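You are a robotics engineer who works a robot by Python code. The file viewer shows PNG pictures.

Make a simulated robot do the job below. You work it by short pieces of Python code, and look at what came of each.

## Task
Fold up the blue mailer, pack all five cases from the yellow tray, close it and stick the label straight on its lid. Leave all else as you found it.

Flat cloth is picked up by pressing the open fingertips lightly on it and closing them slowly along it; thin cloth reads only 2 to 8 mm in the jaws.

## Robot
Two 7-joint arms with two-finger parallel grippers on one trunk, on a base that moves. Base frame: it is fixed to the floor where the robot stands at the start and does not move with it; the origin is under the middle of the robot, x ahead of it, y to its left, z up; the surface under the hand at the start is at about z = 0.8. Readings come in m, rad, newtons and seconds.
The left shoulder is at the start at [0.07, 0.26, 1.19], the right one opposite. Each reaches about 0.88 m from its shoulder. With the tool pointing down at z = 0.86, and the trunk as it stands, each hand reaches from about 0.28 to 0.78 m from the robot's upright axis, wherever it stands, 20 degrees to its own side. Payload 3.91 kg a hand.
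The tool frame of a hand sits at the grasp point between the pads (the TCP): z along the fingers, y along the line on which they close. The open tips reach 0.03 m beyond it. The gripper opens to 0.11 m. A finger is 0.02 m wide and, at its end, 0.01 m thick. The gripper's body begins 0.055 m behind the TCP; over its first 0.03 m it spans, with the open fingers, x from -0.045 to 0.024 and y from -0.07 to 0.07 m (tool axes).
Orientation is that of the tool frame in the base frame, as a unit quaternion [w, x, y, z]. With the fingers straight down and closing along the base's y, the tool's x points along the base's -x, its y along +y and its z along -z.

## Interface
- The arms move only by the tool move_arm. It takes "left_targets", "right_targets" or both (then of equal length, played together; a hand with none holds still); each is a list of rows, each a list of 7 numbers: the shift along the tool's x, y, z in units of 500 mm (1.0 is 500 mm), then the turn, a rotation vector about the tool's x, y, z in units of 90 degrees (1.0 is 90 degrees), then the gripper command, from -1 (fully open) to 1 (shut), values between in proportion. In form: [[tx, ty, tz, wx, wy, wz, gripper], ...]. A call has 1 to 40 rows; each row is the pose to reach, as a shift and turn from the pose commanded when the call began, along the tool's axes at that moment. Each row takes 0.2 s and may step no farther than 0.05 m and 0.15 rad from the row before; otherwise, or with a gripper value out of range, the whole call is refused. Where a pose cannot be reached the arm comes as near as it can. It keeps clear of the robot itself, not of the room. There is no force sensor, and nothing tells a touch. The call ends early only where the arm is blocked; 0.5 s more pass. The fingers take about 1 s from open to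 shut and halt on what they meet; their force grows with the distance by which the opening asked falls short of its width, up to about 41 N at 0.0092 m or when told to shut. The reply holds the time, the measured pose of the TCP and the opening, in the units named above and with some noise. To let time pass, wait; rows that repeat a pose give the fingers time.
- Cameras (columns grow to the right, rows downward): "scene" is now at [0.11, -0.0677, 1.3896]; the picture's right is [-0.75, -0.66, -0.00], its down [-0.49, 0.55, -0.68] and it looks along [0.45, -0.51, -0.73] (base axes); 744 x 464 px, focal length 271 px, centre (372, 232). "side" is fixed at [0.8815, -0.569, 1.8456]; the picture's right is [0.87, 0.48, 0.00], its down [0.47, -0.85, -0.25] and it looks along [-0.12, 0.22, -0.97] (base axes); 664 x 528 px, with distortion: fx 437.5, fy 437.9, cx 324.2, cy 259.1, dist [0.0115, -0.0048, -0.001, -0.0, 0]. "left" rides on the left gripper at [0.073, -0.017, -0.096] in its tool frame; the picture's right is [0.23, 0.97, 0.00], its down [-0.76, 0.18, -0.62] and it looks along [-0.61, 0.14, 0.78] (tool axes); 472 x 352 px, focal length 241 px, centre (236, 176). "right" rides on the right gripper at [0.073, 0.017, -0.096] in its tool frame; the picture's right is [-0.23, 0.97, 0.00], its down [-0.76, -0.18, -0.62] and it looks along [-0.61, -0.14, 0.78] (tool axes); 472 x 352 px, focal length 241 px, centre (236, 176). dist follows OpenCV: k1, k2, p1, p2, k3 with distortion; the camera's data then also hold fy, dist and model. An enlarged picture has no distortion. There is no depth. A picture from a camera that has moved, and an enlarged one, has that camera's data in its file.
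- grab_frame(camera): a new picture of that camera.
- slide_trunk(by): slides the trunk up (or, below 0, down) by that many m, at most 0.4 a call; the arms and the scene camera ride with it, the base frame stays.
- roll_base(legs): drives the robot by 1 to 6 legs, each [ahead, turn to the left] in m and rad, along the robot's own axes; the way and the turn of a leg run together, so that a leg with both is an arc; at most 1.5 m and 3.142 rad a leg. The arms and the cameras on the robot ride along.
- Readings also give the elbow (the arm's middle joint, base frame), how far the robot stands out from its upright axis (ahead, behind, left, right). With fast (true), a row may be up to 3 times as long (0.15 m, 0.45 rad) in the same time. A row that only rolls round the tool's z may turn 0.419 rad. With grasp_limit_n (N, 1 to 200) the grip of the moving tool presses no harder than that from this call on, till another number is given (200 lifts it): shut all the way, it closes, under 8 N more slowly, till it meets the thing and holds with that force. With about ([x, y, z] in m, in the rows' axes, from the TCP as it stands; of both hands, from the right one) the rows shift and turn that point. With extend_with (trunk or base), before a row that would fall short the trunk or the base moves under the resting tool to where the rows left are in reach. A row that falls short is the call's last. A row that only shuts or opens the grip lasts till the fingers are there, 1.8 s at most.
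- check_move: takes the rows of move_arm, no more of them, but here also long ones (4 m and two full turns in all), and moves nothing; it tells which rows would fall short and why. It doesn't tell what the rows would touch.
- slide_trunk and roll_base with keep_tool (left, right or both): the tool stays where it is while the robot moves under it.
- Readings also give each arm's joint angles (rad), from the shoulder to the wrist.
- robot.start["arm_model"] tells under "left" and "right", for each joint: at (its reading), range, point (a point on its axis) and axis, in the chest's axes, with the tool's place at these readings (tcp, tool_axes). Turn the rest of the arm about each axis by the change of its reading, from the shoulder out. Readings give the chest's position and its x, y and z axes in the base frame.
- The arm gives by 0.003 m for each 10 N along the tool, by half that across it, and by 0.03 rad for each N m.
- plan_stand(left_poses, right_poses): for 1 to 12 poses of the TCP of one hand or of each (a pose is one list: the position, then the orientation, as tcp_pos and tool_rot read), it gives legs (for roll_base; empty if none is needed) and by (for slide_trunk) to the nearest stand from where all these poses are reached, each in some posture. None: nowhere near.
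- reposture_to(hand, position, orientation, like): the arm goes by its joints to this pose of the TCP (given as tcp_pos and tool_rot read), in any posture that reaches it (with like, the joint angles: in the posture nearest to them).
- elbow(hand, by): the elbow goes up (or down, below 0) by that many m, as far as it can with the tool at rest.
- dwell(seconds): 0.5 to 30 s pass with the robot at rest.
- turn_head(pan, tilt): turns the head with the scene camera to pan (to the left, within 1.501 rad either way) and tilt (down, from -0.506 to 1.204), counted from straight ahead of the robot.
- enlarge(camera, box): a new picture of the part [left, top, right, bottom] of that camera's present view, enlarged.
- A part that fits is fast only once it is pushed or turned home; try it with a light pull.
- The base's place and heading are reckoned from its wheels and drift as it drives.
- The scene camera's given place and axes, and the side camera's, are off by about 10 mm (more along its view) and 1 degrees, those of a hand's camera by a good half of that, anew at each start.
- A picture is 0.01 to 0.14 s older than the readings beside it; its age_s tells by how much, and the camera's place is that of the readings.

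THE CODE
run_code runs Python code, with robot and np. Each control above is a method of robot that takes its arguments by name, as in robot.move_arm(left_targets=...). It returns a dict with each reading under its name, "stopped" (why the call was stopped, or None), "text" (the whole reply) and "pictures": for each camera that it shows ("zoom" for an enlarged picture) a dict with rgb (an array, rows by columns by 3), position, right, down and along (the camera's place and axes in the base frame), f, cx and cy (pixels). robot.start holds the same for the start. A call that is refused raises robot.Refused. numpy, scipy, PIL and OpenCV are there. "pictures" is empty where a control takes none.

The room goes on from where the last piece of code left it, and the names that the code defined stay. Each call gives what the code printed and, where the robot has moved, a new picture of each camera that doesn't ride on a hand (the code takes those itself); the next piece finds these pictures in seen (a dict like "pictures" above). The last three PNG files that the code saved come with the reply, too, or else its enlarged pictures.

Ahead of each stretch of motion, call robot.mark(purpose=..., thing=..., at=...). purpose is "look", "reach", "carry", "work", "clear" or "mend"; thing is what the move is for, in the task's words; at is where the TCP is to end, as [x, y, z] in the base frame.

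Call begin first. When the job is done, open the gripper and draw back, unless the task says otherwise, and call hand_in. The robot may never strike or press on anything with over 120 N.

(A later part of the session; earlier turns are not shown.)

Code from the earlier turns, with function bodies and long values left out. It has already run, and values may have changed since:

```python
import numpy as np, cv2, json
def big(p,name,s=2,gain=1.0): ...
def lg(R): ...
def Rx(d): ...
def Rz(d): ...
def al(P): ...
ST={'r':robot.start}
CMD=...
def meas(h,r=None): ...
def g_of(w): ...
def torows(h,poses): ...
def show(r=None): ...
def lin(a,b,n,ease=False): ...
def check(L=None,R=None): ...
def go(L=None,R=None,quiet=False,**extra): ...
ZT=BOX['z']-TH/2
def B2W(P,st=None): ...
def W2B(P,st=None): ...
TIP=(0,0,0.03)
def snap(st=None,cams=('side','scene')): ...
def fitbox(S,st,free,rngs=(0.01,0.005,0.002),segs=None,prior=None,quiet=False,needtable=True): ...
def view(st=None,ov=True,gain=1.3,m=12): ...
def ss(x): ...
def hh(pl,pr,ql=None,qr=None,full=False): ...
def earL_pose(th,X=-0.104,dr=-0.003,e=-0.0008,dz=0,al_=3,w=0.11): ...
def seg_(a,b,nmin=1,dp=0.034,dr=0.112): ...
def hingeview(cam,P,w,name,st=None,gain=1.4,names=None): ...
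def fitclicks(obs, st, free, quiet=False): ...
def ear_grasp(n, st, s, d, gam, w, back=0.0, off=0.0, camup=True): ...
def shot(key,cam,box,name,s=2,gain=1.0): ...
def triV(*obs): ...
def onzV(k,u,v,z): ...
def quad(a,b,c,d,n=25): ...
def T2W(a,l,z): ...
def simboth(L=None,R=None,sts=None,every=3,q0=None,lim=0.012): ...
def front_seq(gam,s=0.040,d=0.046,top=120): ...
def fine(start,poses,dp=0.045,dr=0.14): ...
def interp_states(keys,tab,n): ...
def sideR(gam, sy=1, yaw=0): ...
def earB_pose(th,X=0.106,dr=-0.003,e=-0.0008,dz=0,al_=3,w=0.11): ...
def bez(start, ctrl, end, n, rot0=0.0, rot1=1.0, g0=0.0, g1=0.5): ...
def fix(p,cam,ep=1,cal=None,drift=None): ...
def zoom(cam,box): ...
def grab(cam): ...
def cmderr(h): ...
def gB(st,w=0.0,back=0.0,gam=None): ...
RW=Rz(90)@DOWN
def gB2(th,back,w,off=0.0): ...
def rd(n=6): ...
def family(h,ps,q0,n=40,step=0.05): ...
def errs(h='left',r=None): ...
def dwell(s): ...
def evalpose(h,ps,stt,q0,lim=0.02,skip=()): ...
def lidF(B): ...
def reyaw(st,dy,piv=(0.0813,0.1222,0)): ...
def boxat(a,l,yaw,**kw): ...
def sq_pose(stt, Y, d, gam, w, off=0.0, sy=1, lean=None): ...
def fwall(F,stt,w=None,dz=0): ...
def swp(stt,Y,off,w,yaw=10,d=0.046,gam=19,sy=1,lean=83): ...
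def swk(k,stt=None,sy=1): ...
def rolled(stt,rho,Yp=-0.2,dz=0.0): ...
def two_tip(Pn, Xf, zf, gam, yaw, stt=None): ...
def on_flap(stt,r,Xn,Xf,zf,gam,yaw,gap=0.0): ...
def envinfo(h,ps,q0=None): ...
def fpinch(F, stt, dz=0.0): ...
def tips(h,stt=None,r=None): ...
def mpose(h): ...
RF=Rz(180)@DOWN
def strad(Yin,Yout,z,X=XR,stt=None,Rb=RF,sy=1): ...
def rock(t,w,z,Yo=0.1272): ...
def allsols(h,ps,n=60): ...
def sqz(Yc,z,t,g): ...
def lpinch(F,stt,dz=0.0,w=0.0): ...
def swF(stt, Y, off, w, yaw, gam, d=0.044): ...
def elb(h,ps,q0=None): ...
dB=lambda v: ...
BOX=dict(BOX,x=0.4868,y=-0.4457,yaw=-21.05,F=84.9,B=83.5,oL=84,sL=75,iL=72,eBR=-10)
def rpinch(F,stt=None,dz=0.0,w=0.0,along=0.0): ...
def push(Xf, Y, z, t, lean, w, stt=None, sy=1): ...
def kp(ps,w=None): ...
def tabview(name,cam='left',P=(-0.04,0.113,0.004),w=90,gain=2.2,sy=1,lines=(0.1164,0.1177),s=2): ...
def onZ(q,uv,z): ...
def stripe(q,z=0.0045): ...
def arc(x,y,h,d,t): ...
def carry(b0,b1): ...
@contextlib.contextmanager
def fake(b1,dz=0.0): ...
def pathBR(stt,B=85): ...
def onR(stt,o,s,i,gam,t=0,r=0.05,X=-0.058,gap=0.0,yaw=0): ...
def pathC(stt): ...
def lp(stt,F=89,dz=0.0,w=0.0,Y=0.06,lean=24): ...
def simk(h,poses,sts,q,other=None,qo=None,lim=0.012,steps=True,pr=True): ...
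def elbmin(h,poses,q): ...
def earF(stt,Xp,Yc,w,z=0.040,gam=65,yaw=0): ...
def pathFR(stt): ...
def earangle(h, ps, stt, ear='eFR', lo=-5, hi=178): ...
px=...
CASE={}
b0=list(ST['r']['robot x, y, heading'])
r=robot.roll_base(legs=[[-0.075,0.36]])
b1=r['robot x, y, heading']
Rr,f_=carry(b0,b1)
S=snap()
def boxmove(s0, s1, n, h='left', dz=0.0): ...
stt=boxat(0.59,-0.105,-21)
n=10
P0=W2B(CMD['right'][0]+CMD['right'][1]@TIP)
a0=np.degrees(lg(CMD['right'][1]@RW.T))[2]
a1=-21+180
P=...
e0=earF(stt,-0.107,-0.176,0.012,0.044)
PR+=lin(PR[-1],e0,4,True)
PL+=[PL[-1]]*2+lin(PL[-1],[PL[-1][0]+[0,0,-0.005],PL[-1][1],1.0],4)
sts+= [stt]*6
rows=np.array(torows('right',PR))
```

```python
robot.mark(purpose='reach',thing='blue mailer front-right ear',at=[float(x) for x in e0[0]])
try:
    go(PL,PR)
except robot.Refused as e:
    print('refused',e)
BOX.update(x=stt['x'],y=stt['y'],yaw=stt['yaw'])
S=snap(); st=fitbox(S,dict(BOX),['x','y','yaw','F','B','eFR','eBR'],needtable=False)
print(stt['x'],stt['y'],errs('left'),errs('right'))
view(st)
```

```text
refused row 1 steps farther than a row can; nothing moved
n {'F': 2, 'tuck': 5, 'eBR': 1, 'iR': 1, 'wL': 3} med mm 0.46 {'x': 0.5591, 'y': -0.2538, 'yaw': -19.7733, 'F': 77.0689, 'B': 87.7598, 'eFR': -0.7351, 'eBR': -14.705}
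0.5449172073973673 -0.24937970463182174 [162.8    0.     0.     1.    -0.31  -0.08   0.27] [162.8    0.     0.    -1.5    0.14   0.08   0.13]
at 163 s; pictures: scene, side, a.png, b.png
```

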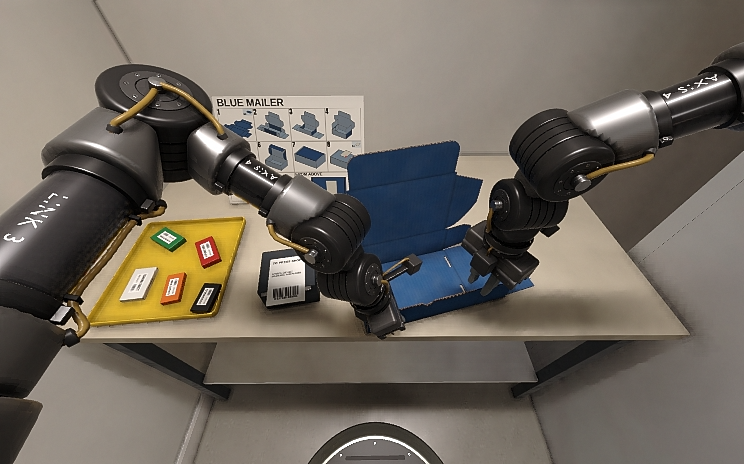

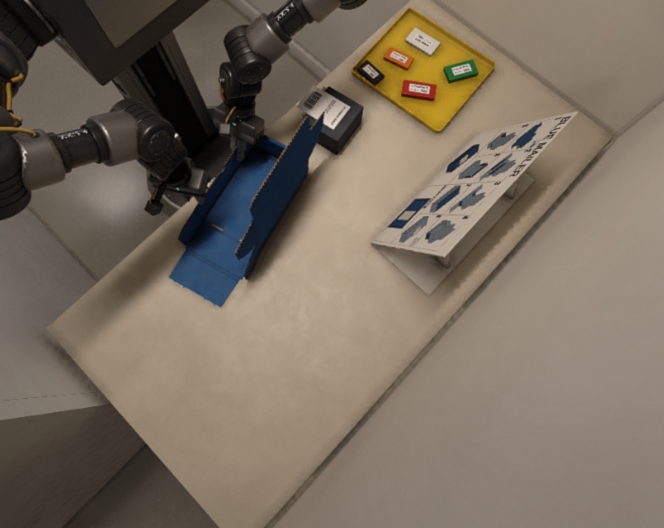

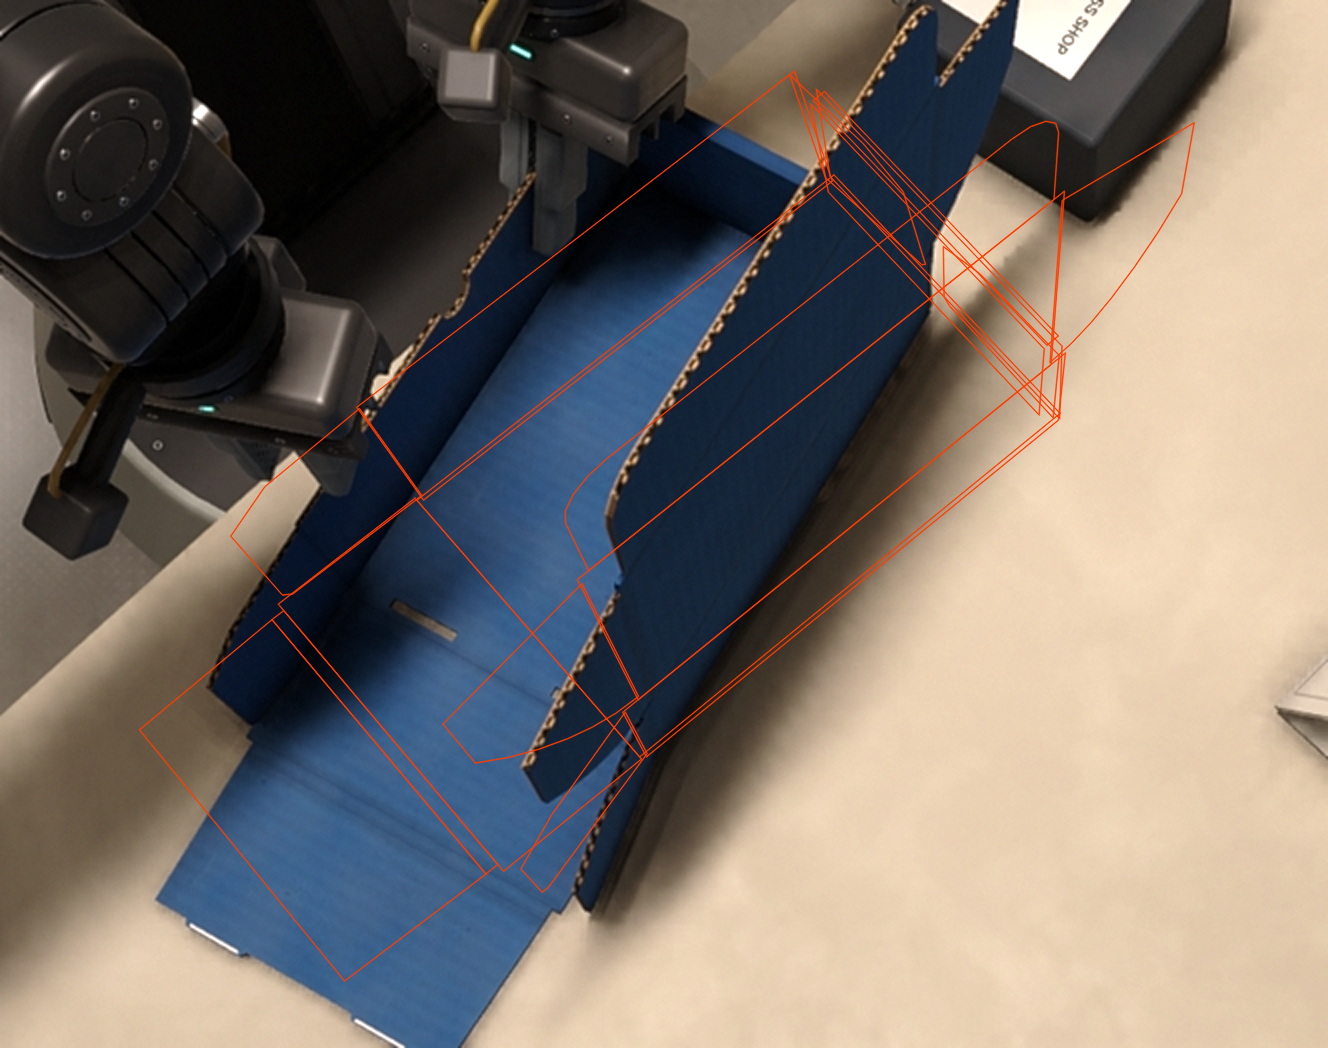

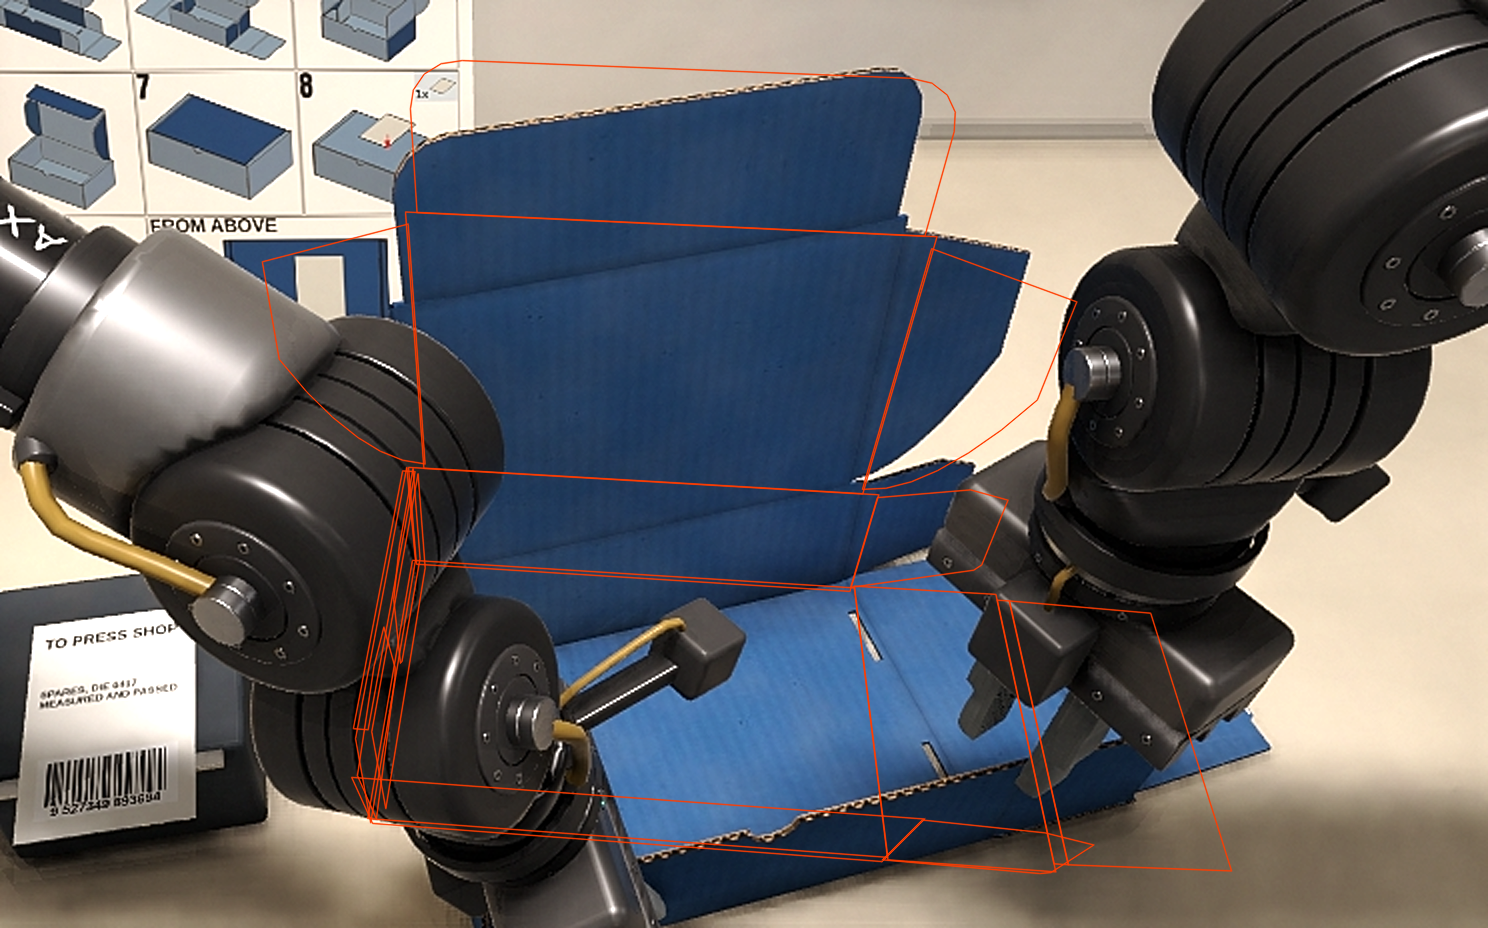

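```python
BOX.update(x=0.517,y=-0.2725,yaw=0.1)
PL,sts=boxmove(BOX,stt,12); n=21; PR=[]; wv=lg(CMD['right'][1].T@e0[1])
for i in range(1,n+1):
    u=i/n; ua=min(1,i/19.5); ul=ss(np.clip((i-11)/10,0,1)); uz=ss(np.clip((i-14)/7,0,1)); up=ss(min(1,i/16))
    R=Rz(-21)@Rx(25*ul)@Rz(21)@Rz((a1-a0)*ua)@CMD['right'][1]
    Pe=W2B(e0[0]+e0[1]@TIP,stt); Pm=P0+(np.array([-0.120,Pe[1],0.100])-P0)*up; P=B2W(Pm+(Pe-np.array([-0.120,Pe[1],0.100]))*uz,sts[min(i,12)-1])
    PR.append([P-R@TIP,R,CMD['right'][2]+(g_of(0.012)-CMD['right'][2])*up])
PR[-1]=e0
PR=fine(CMD['right'],PR,0.048,0.148); print(len(PR))
PL+=[PL[-1]]*4+lin(PL[-1],[PL[-1][0]+[0,0,-0.005],PL[-1][1],1.0],4); sts+=[stt]*12
simboth(PL,PR,sts,every=4,lim=0.012)
go(PL,PR)
BOX.update(x=stt['x'],y=stt['y'],yaw=stt['yaw'])
S=snap(); st=fitbox(S,dict(BOX),['x','y','yaw','F','B','eFR','eBR'],needtable=False)
print(stt['x'],stt['y'],errs('left'),errs('right'))
hingeview('side',B2W((0,-0.05,0.05),st),200,'a.png',st,1.4)
```

```text
21
0  hh 0.064  l q[ 1.7  0.1 -2.   2.1 -0.8 -0.4 -1. ] {'f+:F': -0.9, 'f-:F': 0.1} r q[ 2.   0.5 -2.2  2.2 -1.   0.1  1. ] {}
4  hh 0.069  l q[ 1.7  0.2 -2.1  2.1 -0.7 -0.3 -1.3] {'f+:F': -0.9, 'f-:F': 0.1} r q[ 2.   0.5 -2.2  2.3 -1.   0.   0.5] {}
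8  hh 0.097  l q[ 1.7  0.2 -2.1  2.  -0.7 -0.2 -1.5] ENV 0.056 {'f+:F': -0.9, 'f-:F': 0.1} r q[ 2.   0.5 -2.2  2.4 -1.  -0.   0.1] {}
12  hh 0.121  l q[ 1.7  0.3 -2.1  2.  -0.7 -0.1 -1.6] ENV 0.045 {'f+:F': -0.9, 'f-:F': 0.1} r q[ 2.1  0.5 -2.3  2.5 -0.9 -0.1 -0.4] {}
13 IK! hh 0.123  l q[ 1.7  0.3 -2.1  2.  -0.7 -0.1 -1.6] ENV 0.045 {'f+:F': -0.9, 'f-:F': 0.1} r q[ 2.2  0.4 -2.5  2.5 -0.6 -0.1 -0.6] {}
14 IK! hh 0.126  l q[ 1.7  0.3 -2.1  2.  -0.7 -0.1 -1.6] ENV 0.045 {'f+:F': -0.9, 'f-:F': 0.1} r q[ 2.2  0.5 -2.5  2.5 -0.6 -0.1 -0.8] {}
15 IK! hh 0.128  l q[ 1.7  0.3 -2.1  2.  -0.7 -0.1 -1.6] ENV 0.045 {'f+:F': -0.9, 'f-:F': 0.1} r q[ 2.1  0.6 -2.5  2.5 -0.6 -0.2 -1. ] {}
16  hh 0.131  l q[ 1.7  0.3 -2.1  2.  -0.7 -0.1 -1.6] ENV 0.045 {'f+:F': -0.9, 'f-:F': 0.1} r q[ 2.1  0.7 -2.5  2.5 -0.6 -0.2 -1.2] {}
20  hh 0.144  l q[ 1.7  0.3 -2.1  2.  -0.6 -0.1 -1.6] ENV 0.043 {'f+:F': -0.8, 'f-:F': 0.1} r q[ 1.9  0.8 -2.5  2.4 -0.5 -0.2 -1.8] WALL -0.657 {'f+:eFR': 8.7}
t 167.4 stopped None chest [0.0795, -0.0726, 1.192] out [0.498, 0.284, 0.408, 0.634]
left p [ 0.4946 -0.1544  0.8653] err mm [-0.4  0.6  6.3] rot [-0.3 -0.4  0.6] w 0.0026 q [ 1.68  0.28 -2.08  2.01 -0.66 -0.12 -1.62] elbow(a,l,z) [0.534 0.286] 1.2189
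right p [ 0.3697 -0.3843  0.8717] err mm [-2.1  0.7  0.2] rot [ 0.1 -0.1  0. ] w 0.0128 q [ 1.66  0.98 -2.11  2.38 -0.76 -0.21 -1.8 ] elbow(a,l,z) [ 0.402 -0.608] 1.1979
n {'F': 32, 'tuck': 58, 'wL': 31, 'eBR': 21, 'eFR': 14, 'wR': 24, 'iR': 32} med mm 0.35 {'x': 0.5462, 'y': -0.2495, 'yaw': -20.7697, 'F': 88.9035, 'B': 84.9468, 'eFR': -1.2772, 'eBR': -9.4359}
0.5449172073973673 -0.24937970463182174 [167.4   -0.54   0.4    6.3   -0.13  -0.44   0.56] [167.4   -2.23  -0.07   0.23   0.19  -0.07   0.02]
at 167 s; pictures: scene, side, a.png
```

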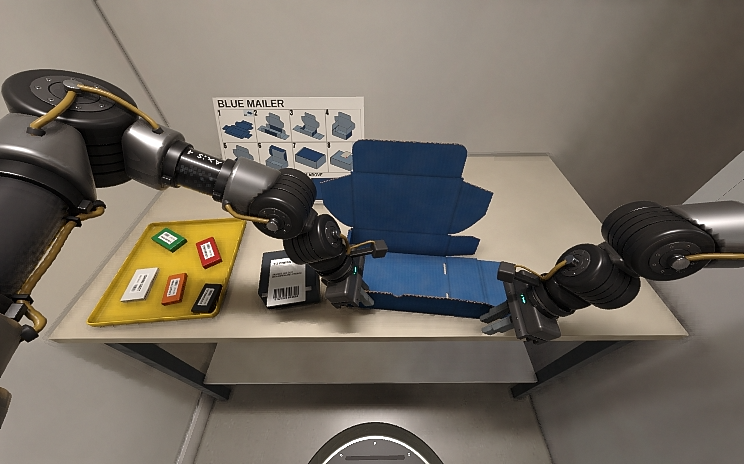

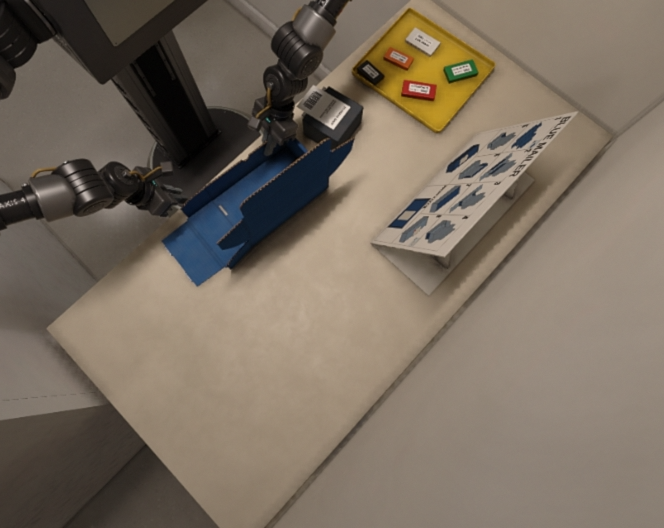

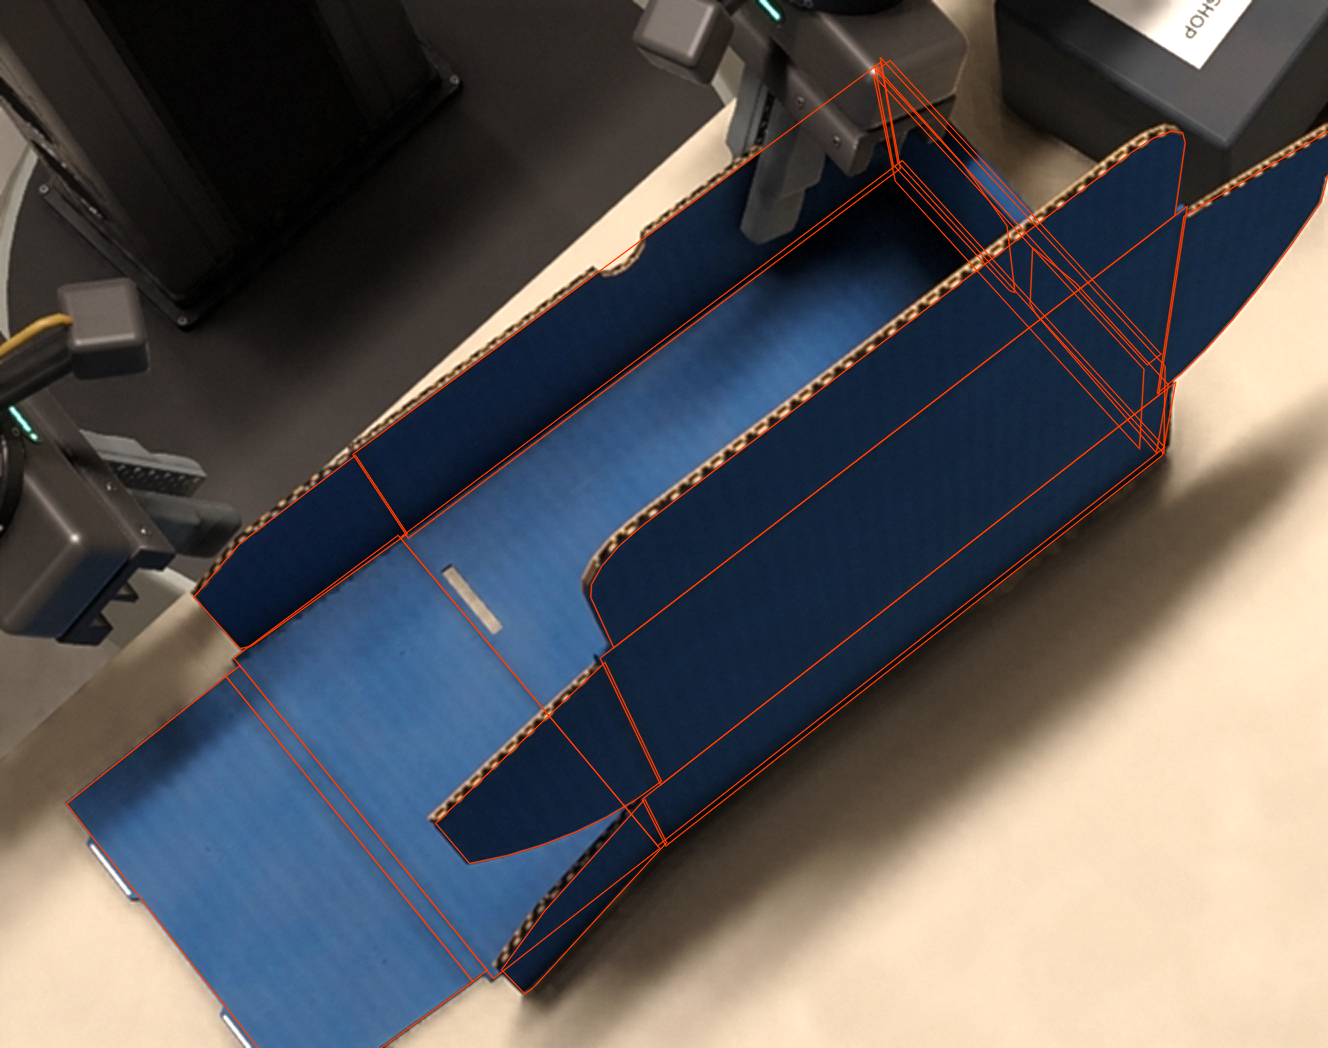

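```python
BOX.update({k_:st[k_] for k_ in('x','y','yaw','F','B','eFR','eBR')})
P=pathFR(BOX)[1:8]; PR=fine(CMD['right'],P,0.014,0.14); print(len(PR))
robot.mark(purpose='work',thing='blue mailer front-right ear',at=[float(x) for x in P[-1][0]])
go(None,PR,quiet=True); print(errs('left'),errs('right'),ST['r']['right_gripper_width'],ST['r']['left_gripper_width'])
S=snap(); st=fitbox(S,dict(BOX,eFR=160),['x','y','yaw','F','B'],needtable=False)
print(tips('right',st))
hingeview('side',B2W((-0.06,-0.09,0.05),st),110,'a.png',st,1.8,['base','F']); big(grab('right'),'c.png',2,1.4)
```

```text
12
[170.2   -0.72   0.33   6.2    0.09  -0.35   0.38] [170.2   -2.53  -0.73   0.23   0.1   -0.15  -0.29] 0.0205 0.0026
n {'F': 23, 'tuck': 61, 'wL': 31, 'eBR': 19, 'eFR': 2, 'wR': 25, 'iR': 39, 'eBL': 1} med mm 0.35 {'x': 0.5453, 'y': -0.25, 'yaw': -21.1755, 'F': 88.9821, 'B': 84.9551}
(array([-0.0693, -0.0915,  0.0383]), array([-0.0898, -0.0915,  0.0382]))
at 170 s; pictures: scene, side, a.png, c.png
```

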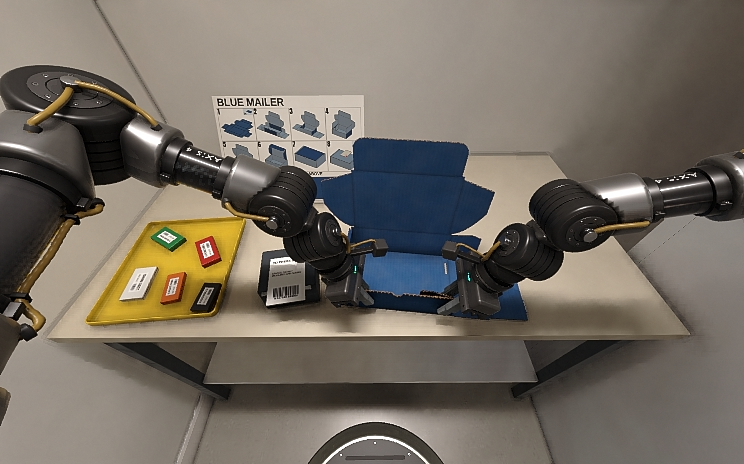

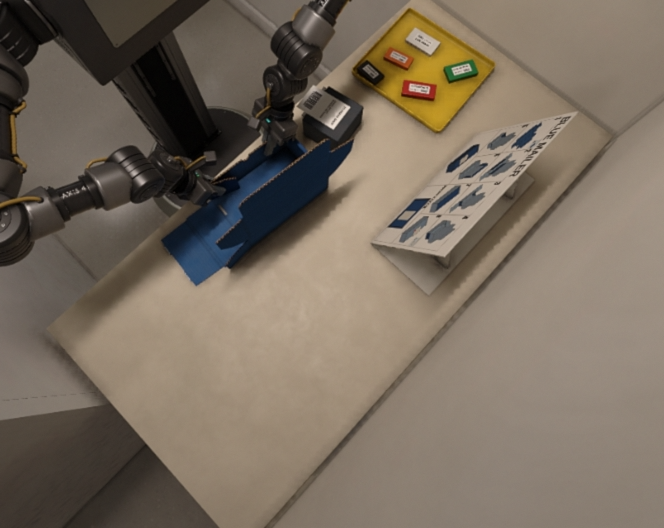

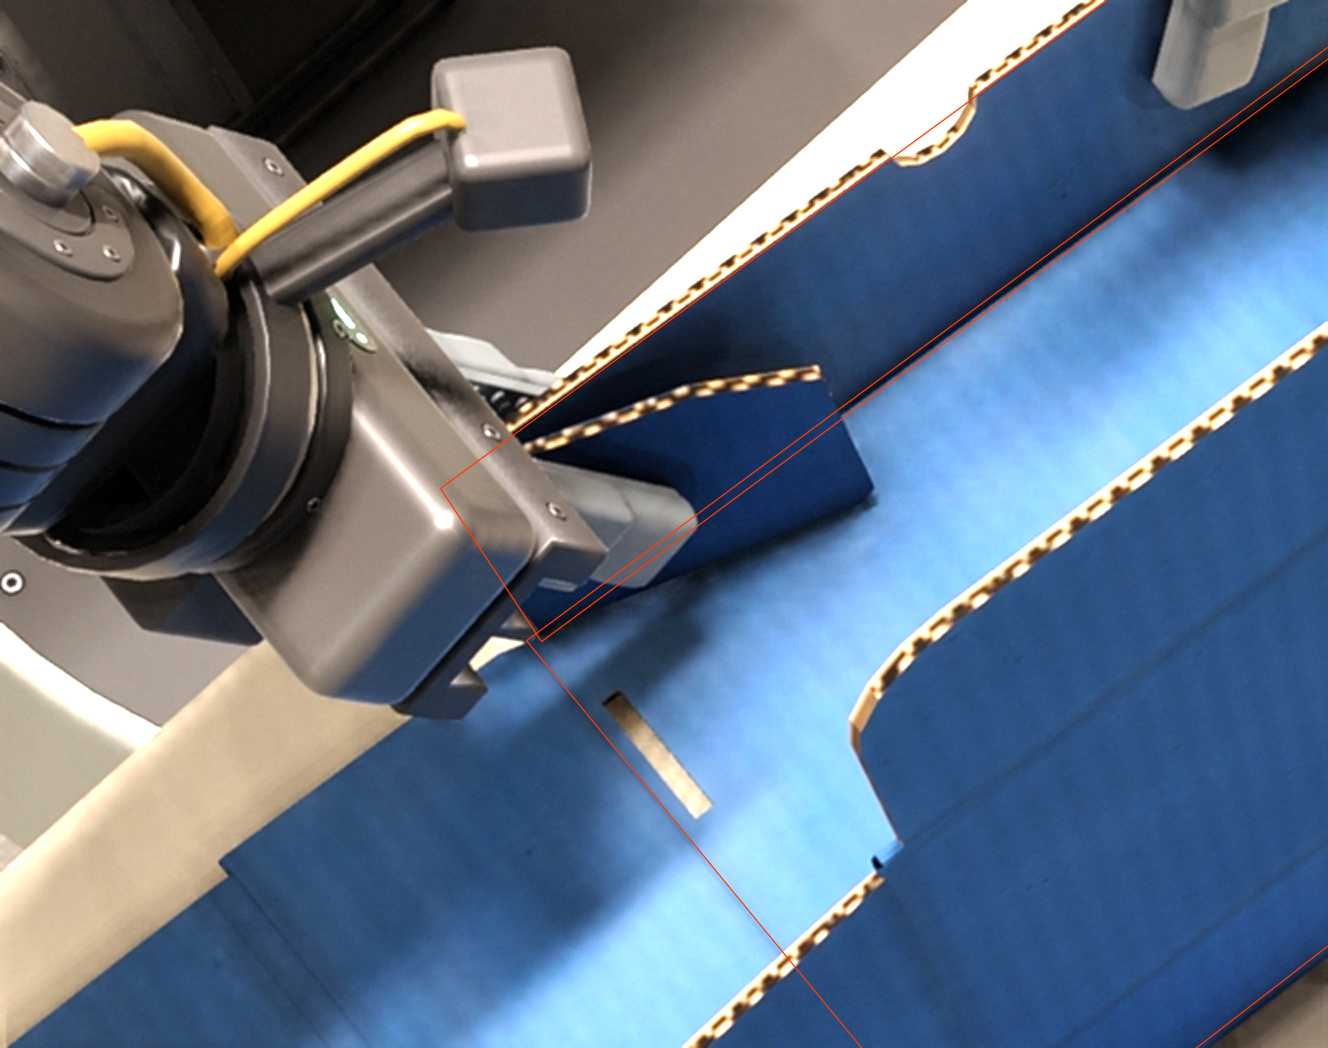

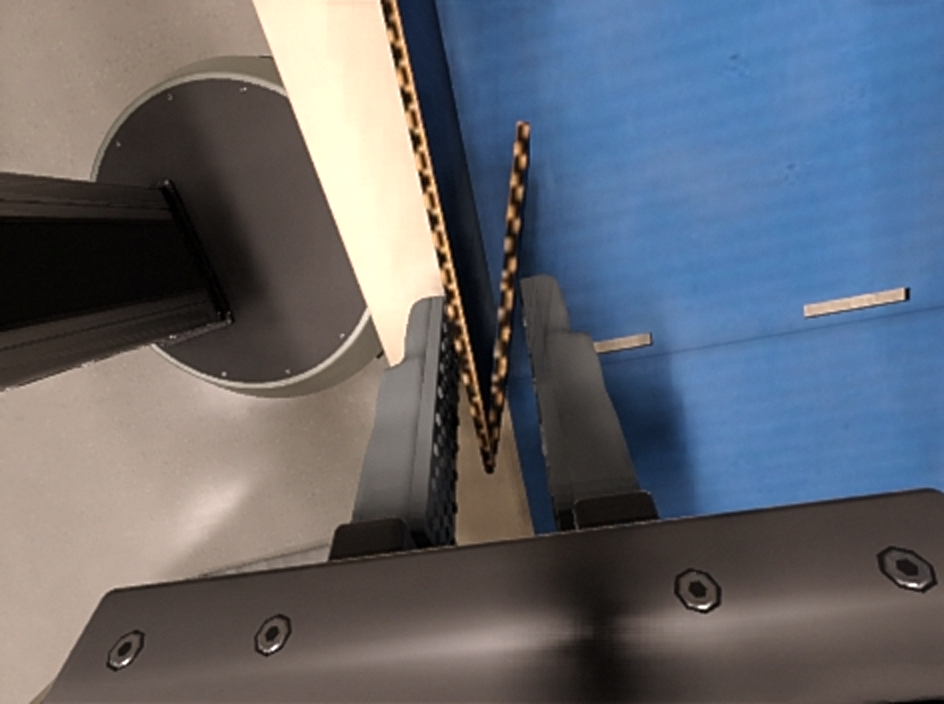

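```python
BOX.update({k_:st[k_] for k_ in('x','y','yaw','F','B')})
c0=CMD['right']
go(None,[[c0[0],c0[1],g_of(0.005)]],quiet=True); print('pinch',ST['r']['right_gripper_width'],errs('right'))
off=dB((0.0022,0.0005,0))
ex=[earF(BOX,*k) for k in [(-0.068,-0.094,0.022,0.038),(-0.055,-0.108,0.046,0.038),(-0.046,-0.132,0.056,0.039)]]+[earF(BOX,-0.028,-0.168,0.05,0.042,56)]
ex=[[p[0]+off,p[1],p[2]] for p in ex]
PR=fine(CMD['right'],ex,0.02,0.14)
robot.mark(purpose='clear',thing='blue mailer front-right ear',at=[float(x) for x in ex[-1][0]])
go(None,PR,quiet=True); print(errs('left'),errs('right'))
S=snap(); st=fitbox(S,dict(BOX,eFR=95),['x','y','yaw','F','B','eFR','eBR'],needtable=False)
hingeview('side',B2W((-0.04,-0.1,0.05),st),110,'a.png',st,1.8,['base','eFR'])
```

```text
pinch 0.0082 [170.8   -0.6    0.64  -0.17   0.28  -0.57  -0.15]
[172.7   -0.26  -0.03   6.2    0.09  -0.32   0.53] [172.7   -1.53  -1.73  -0.05   0.5   -0.13   0.15]
n {'F': 33, 'tuck': 60, 'wL': 29, 'eBR': 21, 'eFR': 16, 'wR': 25, 'iR': 34, 'eBL': 1} med mm 0.37 {'x': 0.546, 'y': -0.25, 'yaw': -20.7781, 'F': 89.1334, 'B': 84.9599, 'eFR': 87.4754, 'eBR': -9.2161}
at 173 s; pictures: scene, side, a.png
```

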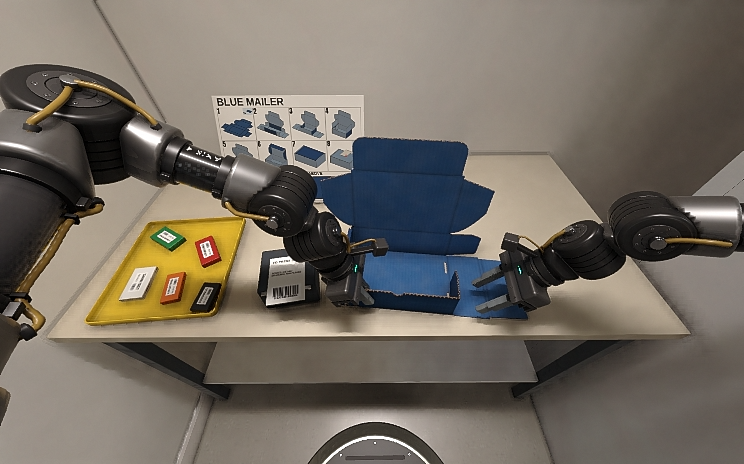

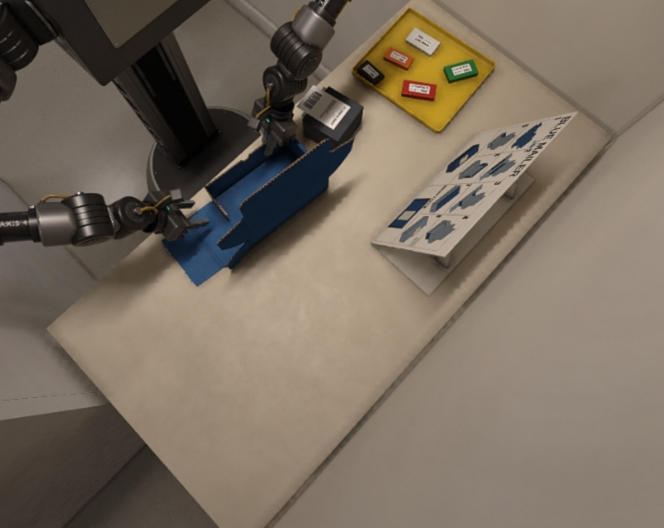

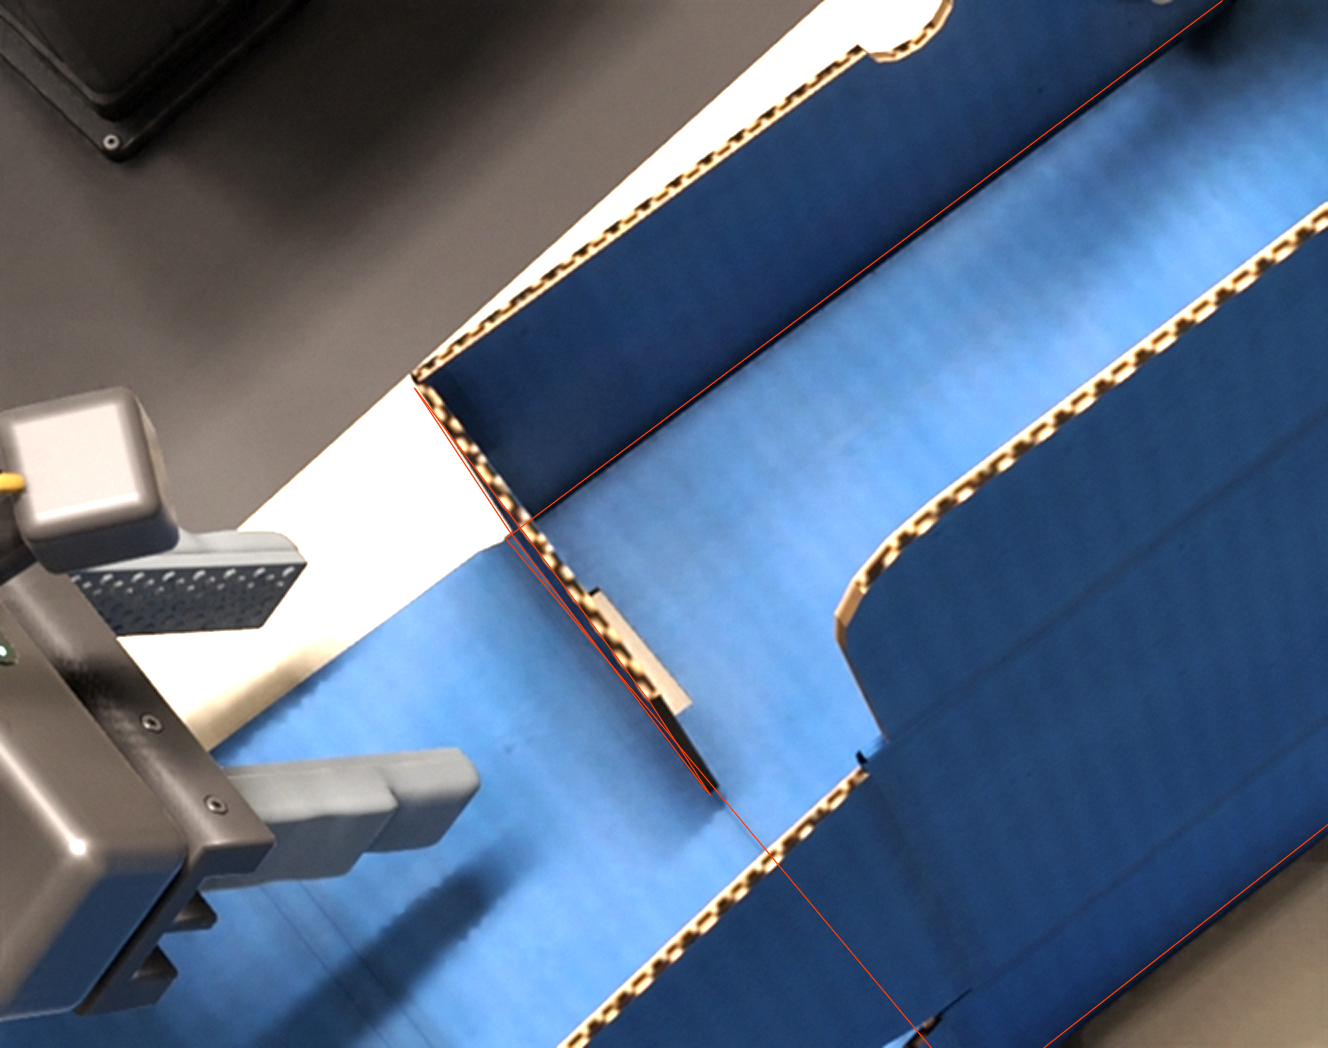

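```python
BOX.update({k_:st[k_] for k_ in('x','y','yaw','F','B','eFR','eBR')})
KB=[(0.206,-.035,.040,6),(.180,-.026,.046,7),(.173,-0.004,.056,10),(.165,.018,.064,14),(.149,.034,.07,18),(.126,.043,.07,20),(.108,.042,.06,20),(.098,.031,.04,18),(.094,.018,.024,15),(.093,.008,.012,11)]
PB=[swk(k+(85,),BOX,-1) for k in KB]
m1=earF(BOX,0.04,-0.215,0.044,0.046,40,2); m2=earF(BOX,0.125,-0.226,0.04,0.048,24,5)
PR=fine(CMD['right'],[m1,m2,PB[0]],0.035,0.13); print(len(PR))
q=simboth(None,PR,[BOX],every=1,lim=0.02)
for ps in PB:
    e=earangle('right',ps,BOX,'eBR',-20); print(e, end=' ')
    q['right']=simk('right',[ps],[dict(BOX,eBR=e[0] if e else -9)],q['right'],lim=0.015)
r=check(None,PR+PB)
```

```text
8
0  hh 0.191  r q[ 1.6  1.1 -2.1  2.  -0.6  0.2 -2.1] WALL -0.704 {}
1  hh 0.224  r q[ 1.6  1.1 -2.1  1.9 -0.5  0.4 -2.2] WALL -0.709 {}
2  hh 0.257  r q[ 1.5  1.1 -2.1  1.7 -0.4  0.5 -2.3] WALL -0.709 {}
3  hh 0.266  r q[ 1.5  1.  -2.   1.6 -0.4  0.7 -2.3] WALL -0.698 {}
4  hh 0.278  r q[ 1.4  1.  -2.   1.4 -0.3  0.9 -2.3] WALL -0.683 {'f+:eBR': 18.3}
5  hh 0.293  r q[ 1.3  0.9 -2.   1.2 -0.2  1.1 -2.3] WALL -0.663 {}
6  hh 0.292  r q[ 1.3  0.8 -1.9  1.  -0.2  1.2 -2.2] {'f-:eBR': 15.7}
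7  hh 0.294  r q[ 1.3  0.7 -1.9  0.8 -0.2  1.3 -2.2] {'f-:eBR': 12.1}
None 0 q[ 1.3  0.7 -1.9  0.8 -0.2  1.3 -2.2] elb[ 0.45 -0.53] z1.08 wall -0.610 env 0.327 low 0.024 {'f-:eBR': 12.4}
(np.float64(-13.0), 'f-', array([ 0.103, -0.191,  0.049])) 0 q[ 1.3  0.7 -1.9  0.9 -0.2  1.3 -2.2] elb[ 0.46 -0.53] z1.08 wall -0.608 env 0.303 low 0.025 {'f-:eBR': -0.7}
(np.float64(9.0), 'f-', array([ 0.08 , -0.172,  0.055])) 0 q[ 1.3  0.7 -1.9  1.  -0.2  1.2 -2.2] elb[ 0.46 -0.53] z1.09 wall -0.611 env 0.297 low 0.026 {'f-:eBR': -0.2}
(np.float64(36.0), 'f-', array([ 0.058, -0.164,  0.059])) 0 q[ 1.3  0.7 -1.9  1.  -0.2  1.3 -2.2] elb[ 0.46 -0.53] z1.09 wall -0.609 env 0.290 low 0.027 {'f-:eBR': 0.0}
(np.float64(61.0), 'f-', array([ 0.042, -0.149,  0.061])) 0 q[ 1.3  0.7 -2.   1.  -0.2  1.3 -2.3] elb[ 0.47 -0.52] z1.10 wall -0.600 env 0.276 low 0.028 {'f-:eBR': 0.1}
(np.float64(91.0), 'f-', array([ 0.042, -0.123,  0.061])) 0 q[ 1.3  0.6 -2.   1.1 -0.2  1.2 -2.3] elb[ 0.47 -0.51] z1.10 wall -0.591 env 0.261 low 0.028 {'f-:eBR': -0.2, 'cam:wR': 14.2}
(np.float64(114.0), 'f-', array([ 0.043, -0.105,  0.061])) 0 q[ 1.3  0.6 -1.9  1.1 -0.2  1.2 -2.2] elb[ 0.47 -0.51] z1.09 wall -0.588 env 0.255 low 0.029 {'f+:B': 11.7, 'f-:eBR': 0.1, 'cam:wR': 10.3}
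(np.float64(133.0), 'f-', array([ 0.054, -0.095,  0.06 ])) 0 q[ 1.3  0.6 -1.9  1.1 -0.2  1.1 -2.2] elb[ 0.47 -0.51] z1.09 wall -0.592 env 0.258 low 0.029 {'f+:B': 4.5, 'f-:eBR': 0.2, 'body:wR': 12.3, 'cam:wR': 9.6}
(np.float64(152.0), 'f-', array([ 0.068, -0.091,  0.058])) 0 q[ 1.3  0.7 -1.9  1.2 -0.2  1.1 -2.2] elb[ 0.47 -0.52] z1.09 wall -0.598 env 0.261 low 0.029 {'f+:B': 2.8, 'f+:eBR': 12.5, 'f-:B': 8.5, 'f-:eBR': 0.3, 'body:wR': 12.5, 'cam:wR': 11.4}
(np.float64(168.0), 'f-', array([ 0.079, -0.1  ,  0.051])) 0 q[ 1.3  0.7 -1.8  1.2 -0.2  1.  -2.2] elb[ 0.46 -0.53] z1.09 wall -0.610 env 0.265 low 0.029 {'f+:B': 1.6, 'f+:lid': 14.5, 'f+:eBR': 8.2, 'f-:B': 0.7, 'f-:lid': 13.2, 'f-:eBR': 0.2, 'f-:wR': 14.3, 'body:wR': 13.5, 'cam:wR': 10.5}
every row is in reach
at 173 s; pictures: scene, side
```

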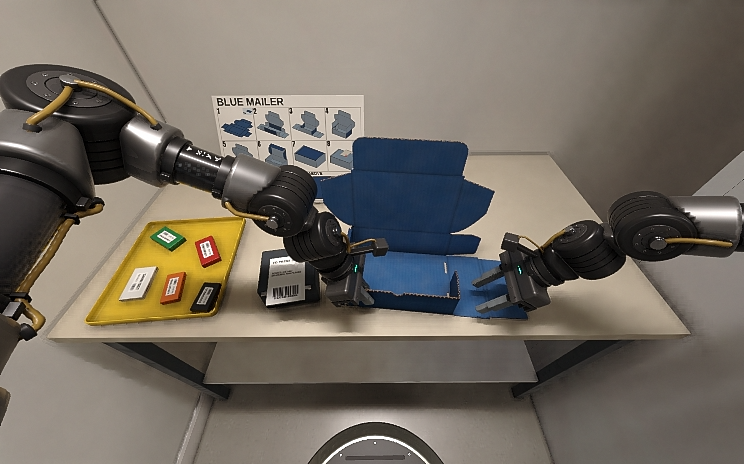

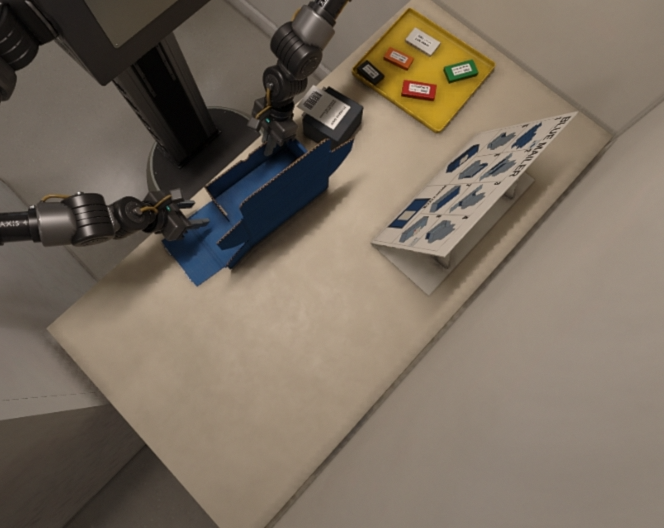

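```python
print(np.round(al(ST['r']['right_elbow']),3))
m1=earF(BOX,0.045,-0.196,0.044,0.046,40,6); m2=earF(BOX,0.105,-0.224,0.04,0.048,27,7)
PR=fine(CMD['right'],[m1,m2,PB[0]],0.035,0.13)
simboth(None,PR,[BOX],every=1,lim=0.02)
robot.mark(purpose='reach',thing='blue mailer back-right ear',at=[float(x) for x in PB[0][0]])
r=go(None,PR+lin(PB[0],PB[1],2),quiet=True); print(errs('right'),np.round(al(r['right_elbow']),3),tips('right',BOX))
if not r['stopped']:
    robot.mark(purpose='work',thing='blue mailer back-right ear',at=[float(x) for x in PB[8][0]])
    r=go(None,fine(CMD['right'],PB[2:9],0.014,0.14),quiet=True); print(errs('left'),errs('right'),r['right_gripper_width'])
S=snap(); st=fitbox(S,dict(BOX,eBR=152),['x','y','yaw','F','B'],needtable=False)
print(tips('right',st))
hingeview('scene',B2W((0.06,-0.1,0.05),st),124,'a.png',st,1.5,['base','B']); big(grab('right'),'c.png',2,1.4)
```

```text
[ 0.392 -0.614]
0  hh 0.185  r q[ 1.6  1.  -2.1  2.  -0.6  0.2 -2.1] WALL -0.699 {}
1  hh 0.213  r q[ 1.6  1.  -2.1  1.9 -0.5  0.4 -2.2] WALL -0.699 {}
2  hh 0.244  r q[ 1.5  1.  -2.1  1.7 -0.5  0.6 -2.3] WALL -0.694 {}
3  hh 0.256  r q[ 1.5  1.  -2.   1.6 -0.4  0.7 -2.3] WALL -0.689 {}
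4  hh 0.270  r q[ 1.5  1.  -2.   1.4 -0.4  0.9 -2.3] WALL -0.682 {'f+:eBR': 9.8}
5  hh 0.285  r q[ 1.4  0.9 -2.   1.3 -0.3  1.  -2.4] WALL -0.671 {}
6  hh 0.287  r q[ 1.3  0.8 -1.9  1.1 -0.3  1.2 -2.3] {'f-:eBR': 15.3}
7  hh 0.294  r q[ 1.2  0.7 -1.9  0.8 -0.2  1.3 -2.2] {'f-:eBR': 12.1}
[175.5   -2.11  -0.52  -0.78   0.38  -0.15  -0.01] [ 0.455 -0.532] (array([ 0.1549, -0.1748,  0.0405]), array([ 0.1091, -0.1805,  0.0444]))
[178.3    0.27  -0.58   5.2    0.1   -0.36   1.13] [178.3   -2.26   0.56  -0.16   0.25  -0.17   0.13] 0.0238
n {'F': 32, 'tuck': 59, 'wL': 33, 'eFR': 14, 'wR': 23, 'iR': 41, 'eBL': 1, 'iL': 2, 'eBR': 1} med mm 0.28 {'x': 0.5476, 'y': -0.249, 'yaw': -20.1312, 'F': 89.1236, 'B': 89.5759}
(array([ 0.0861, -0.0896,  0.0469]), array([ 0.0631, -0.0956,  0.0488]))
at 178 s; pictures: scene, side, a.png, c.png
```

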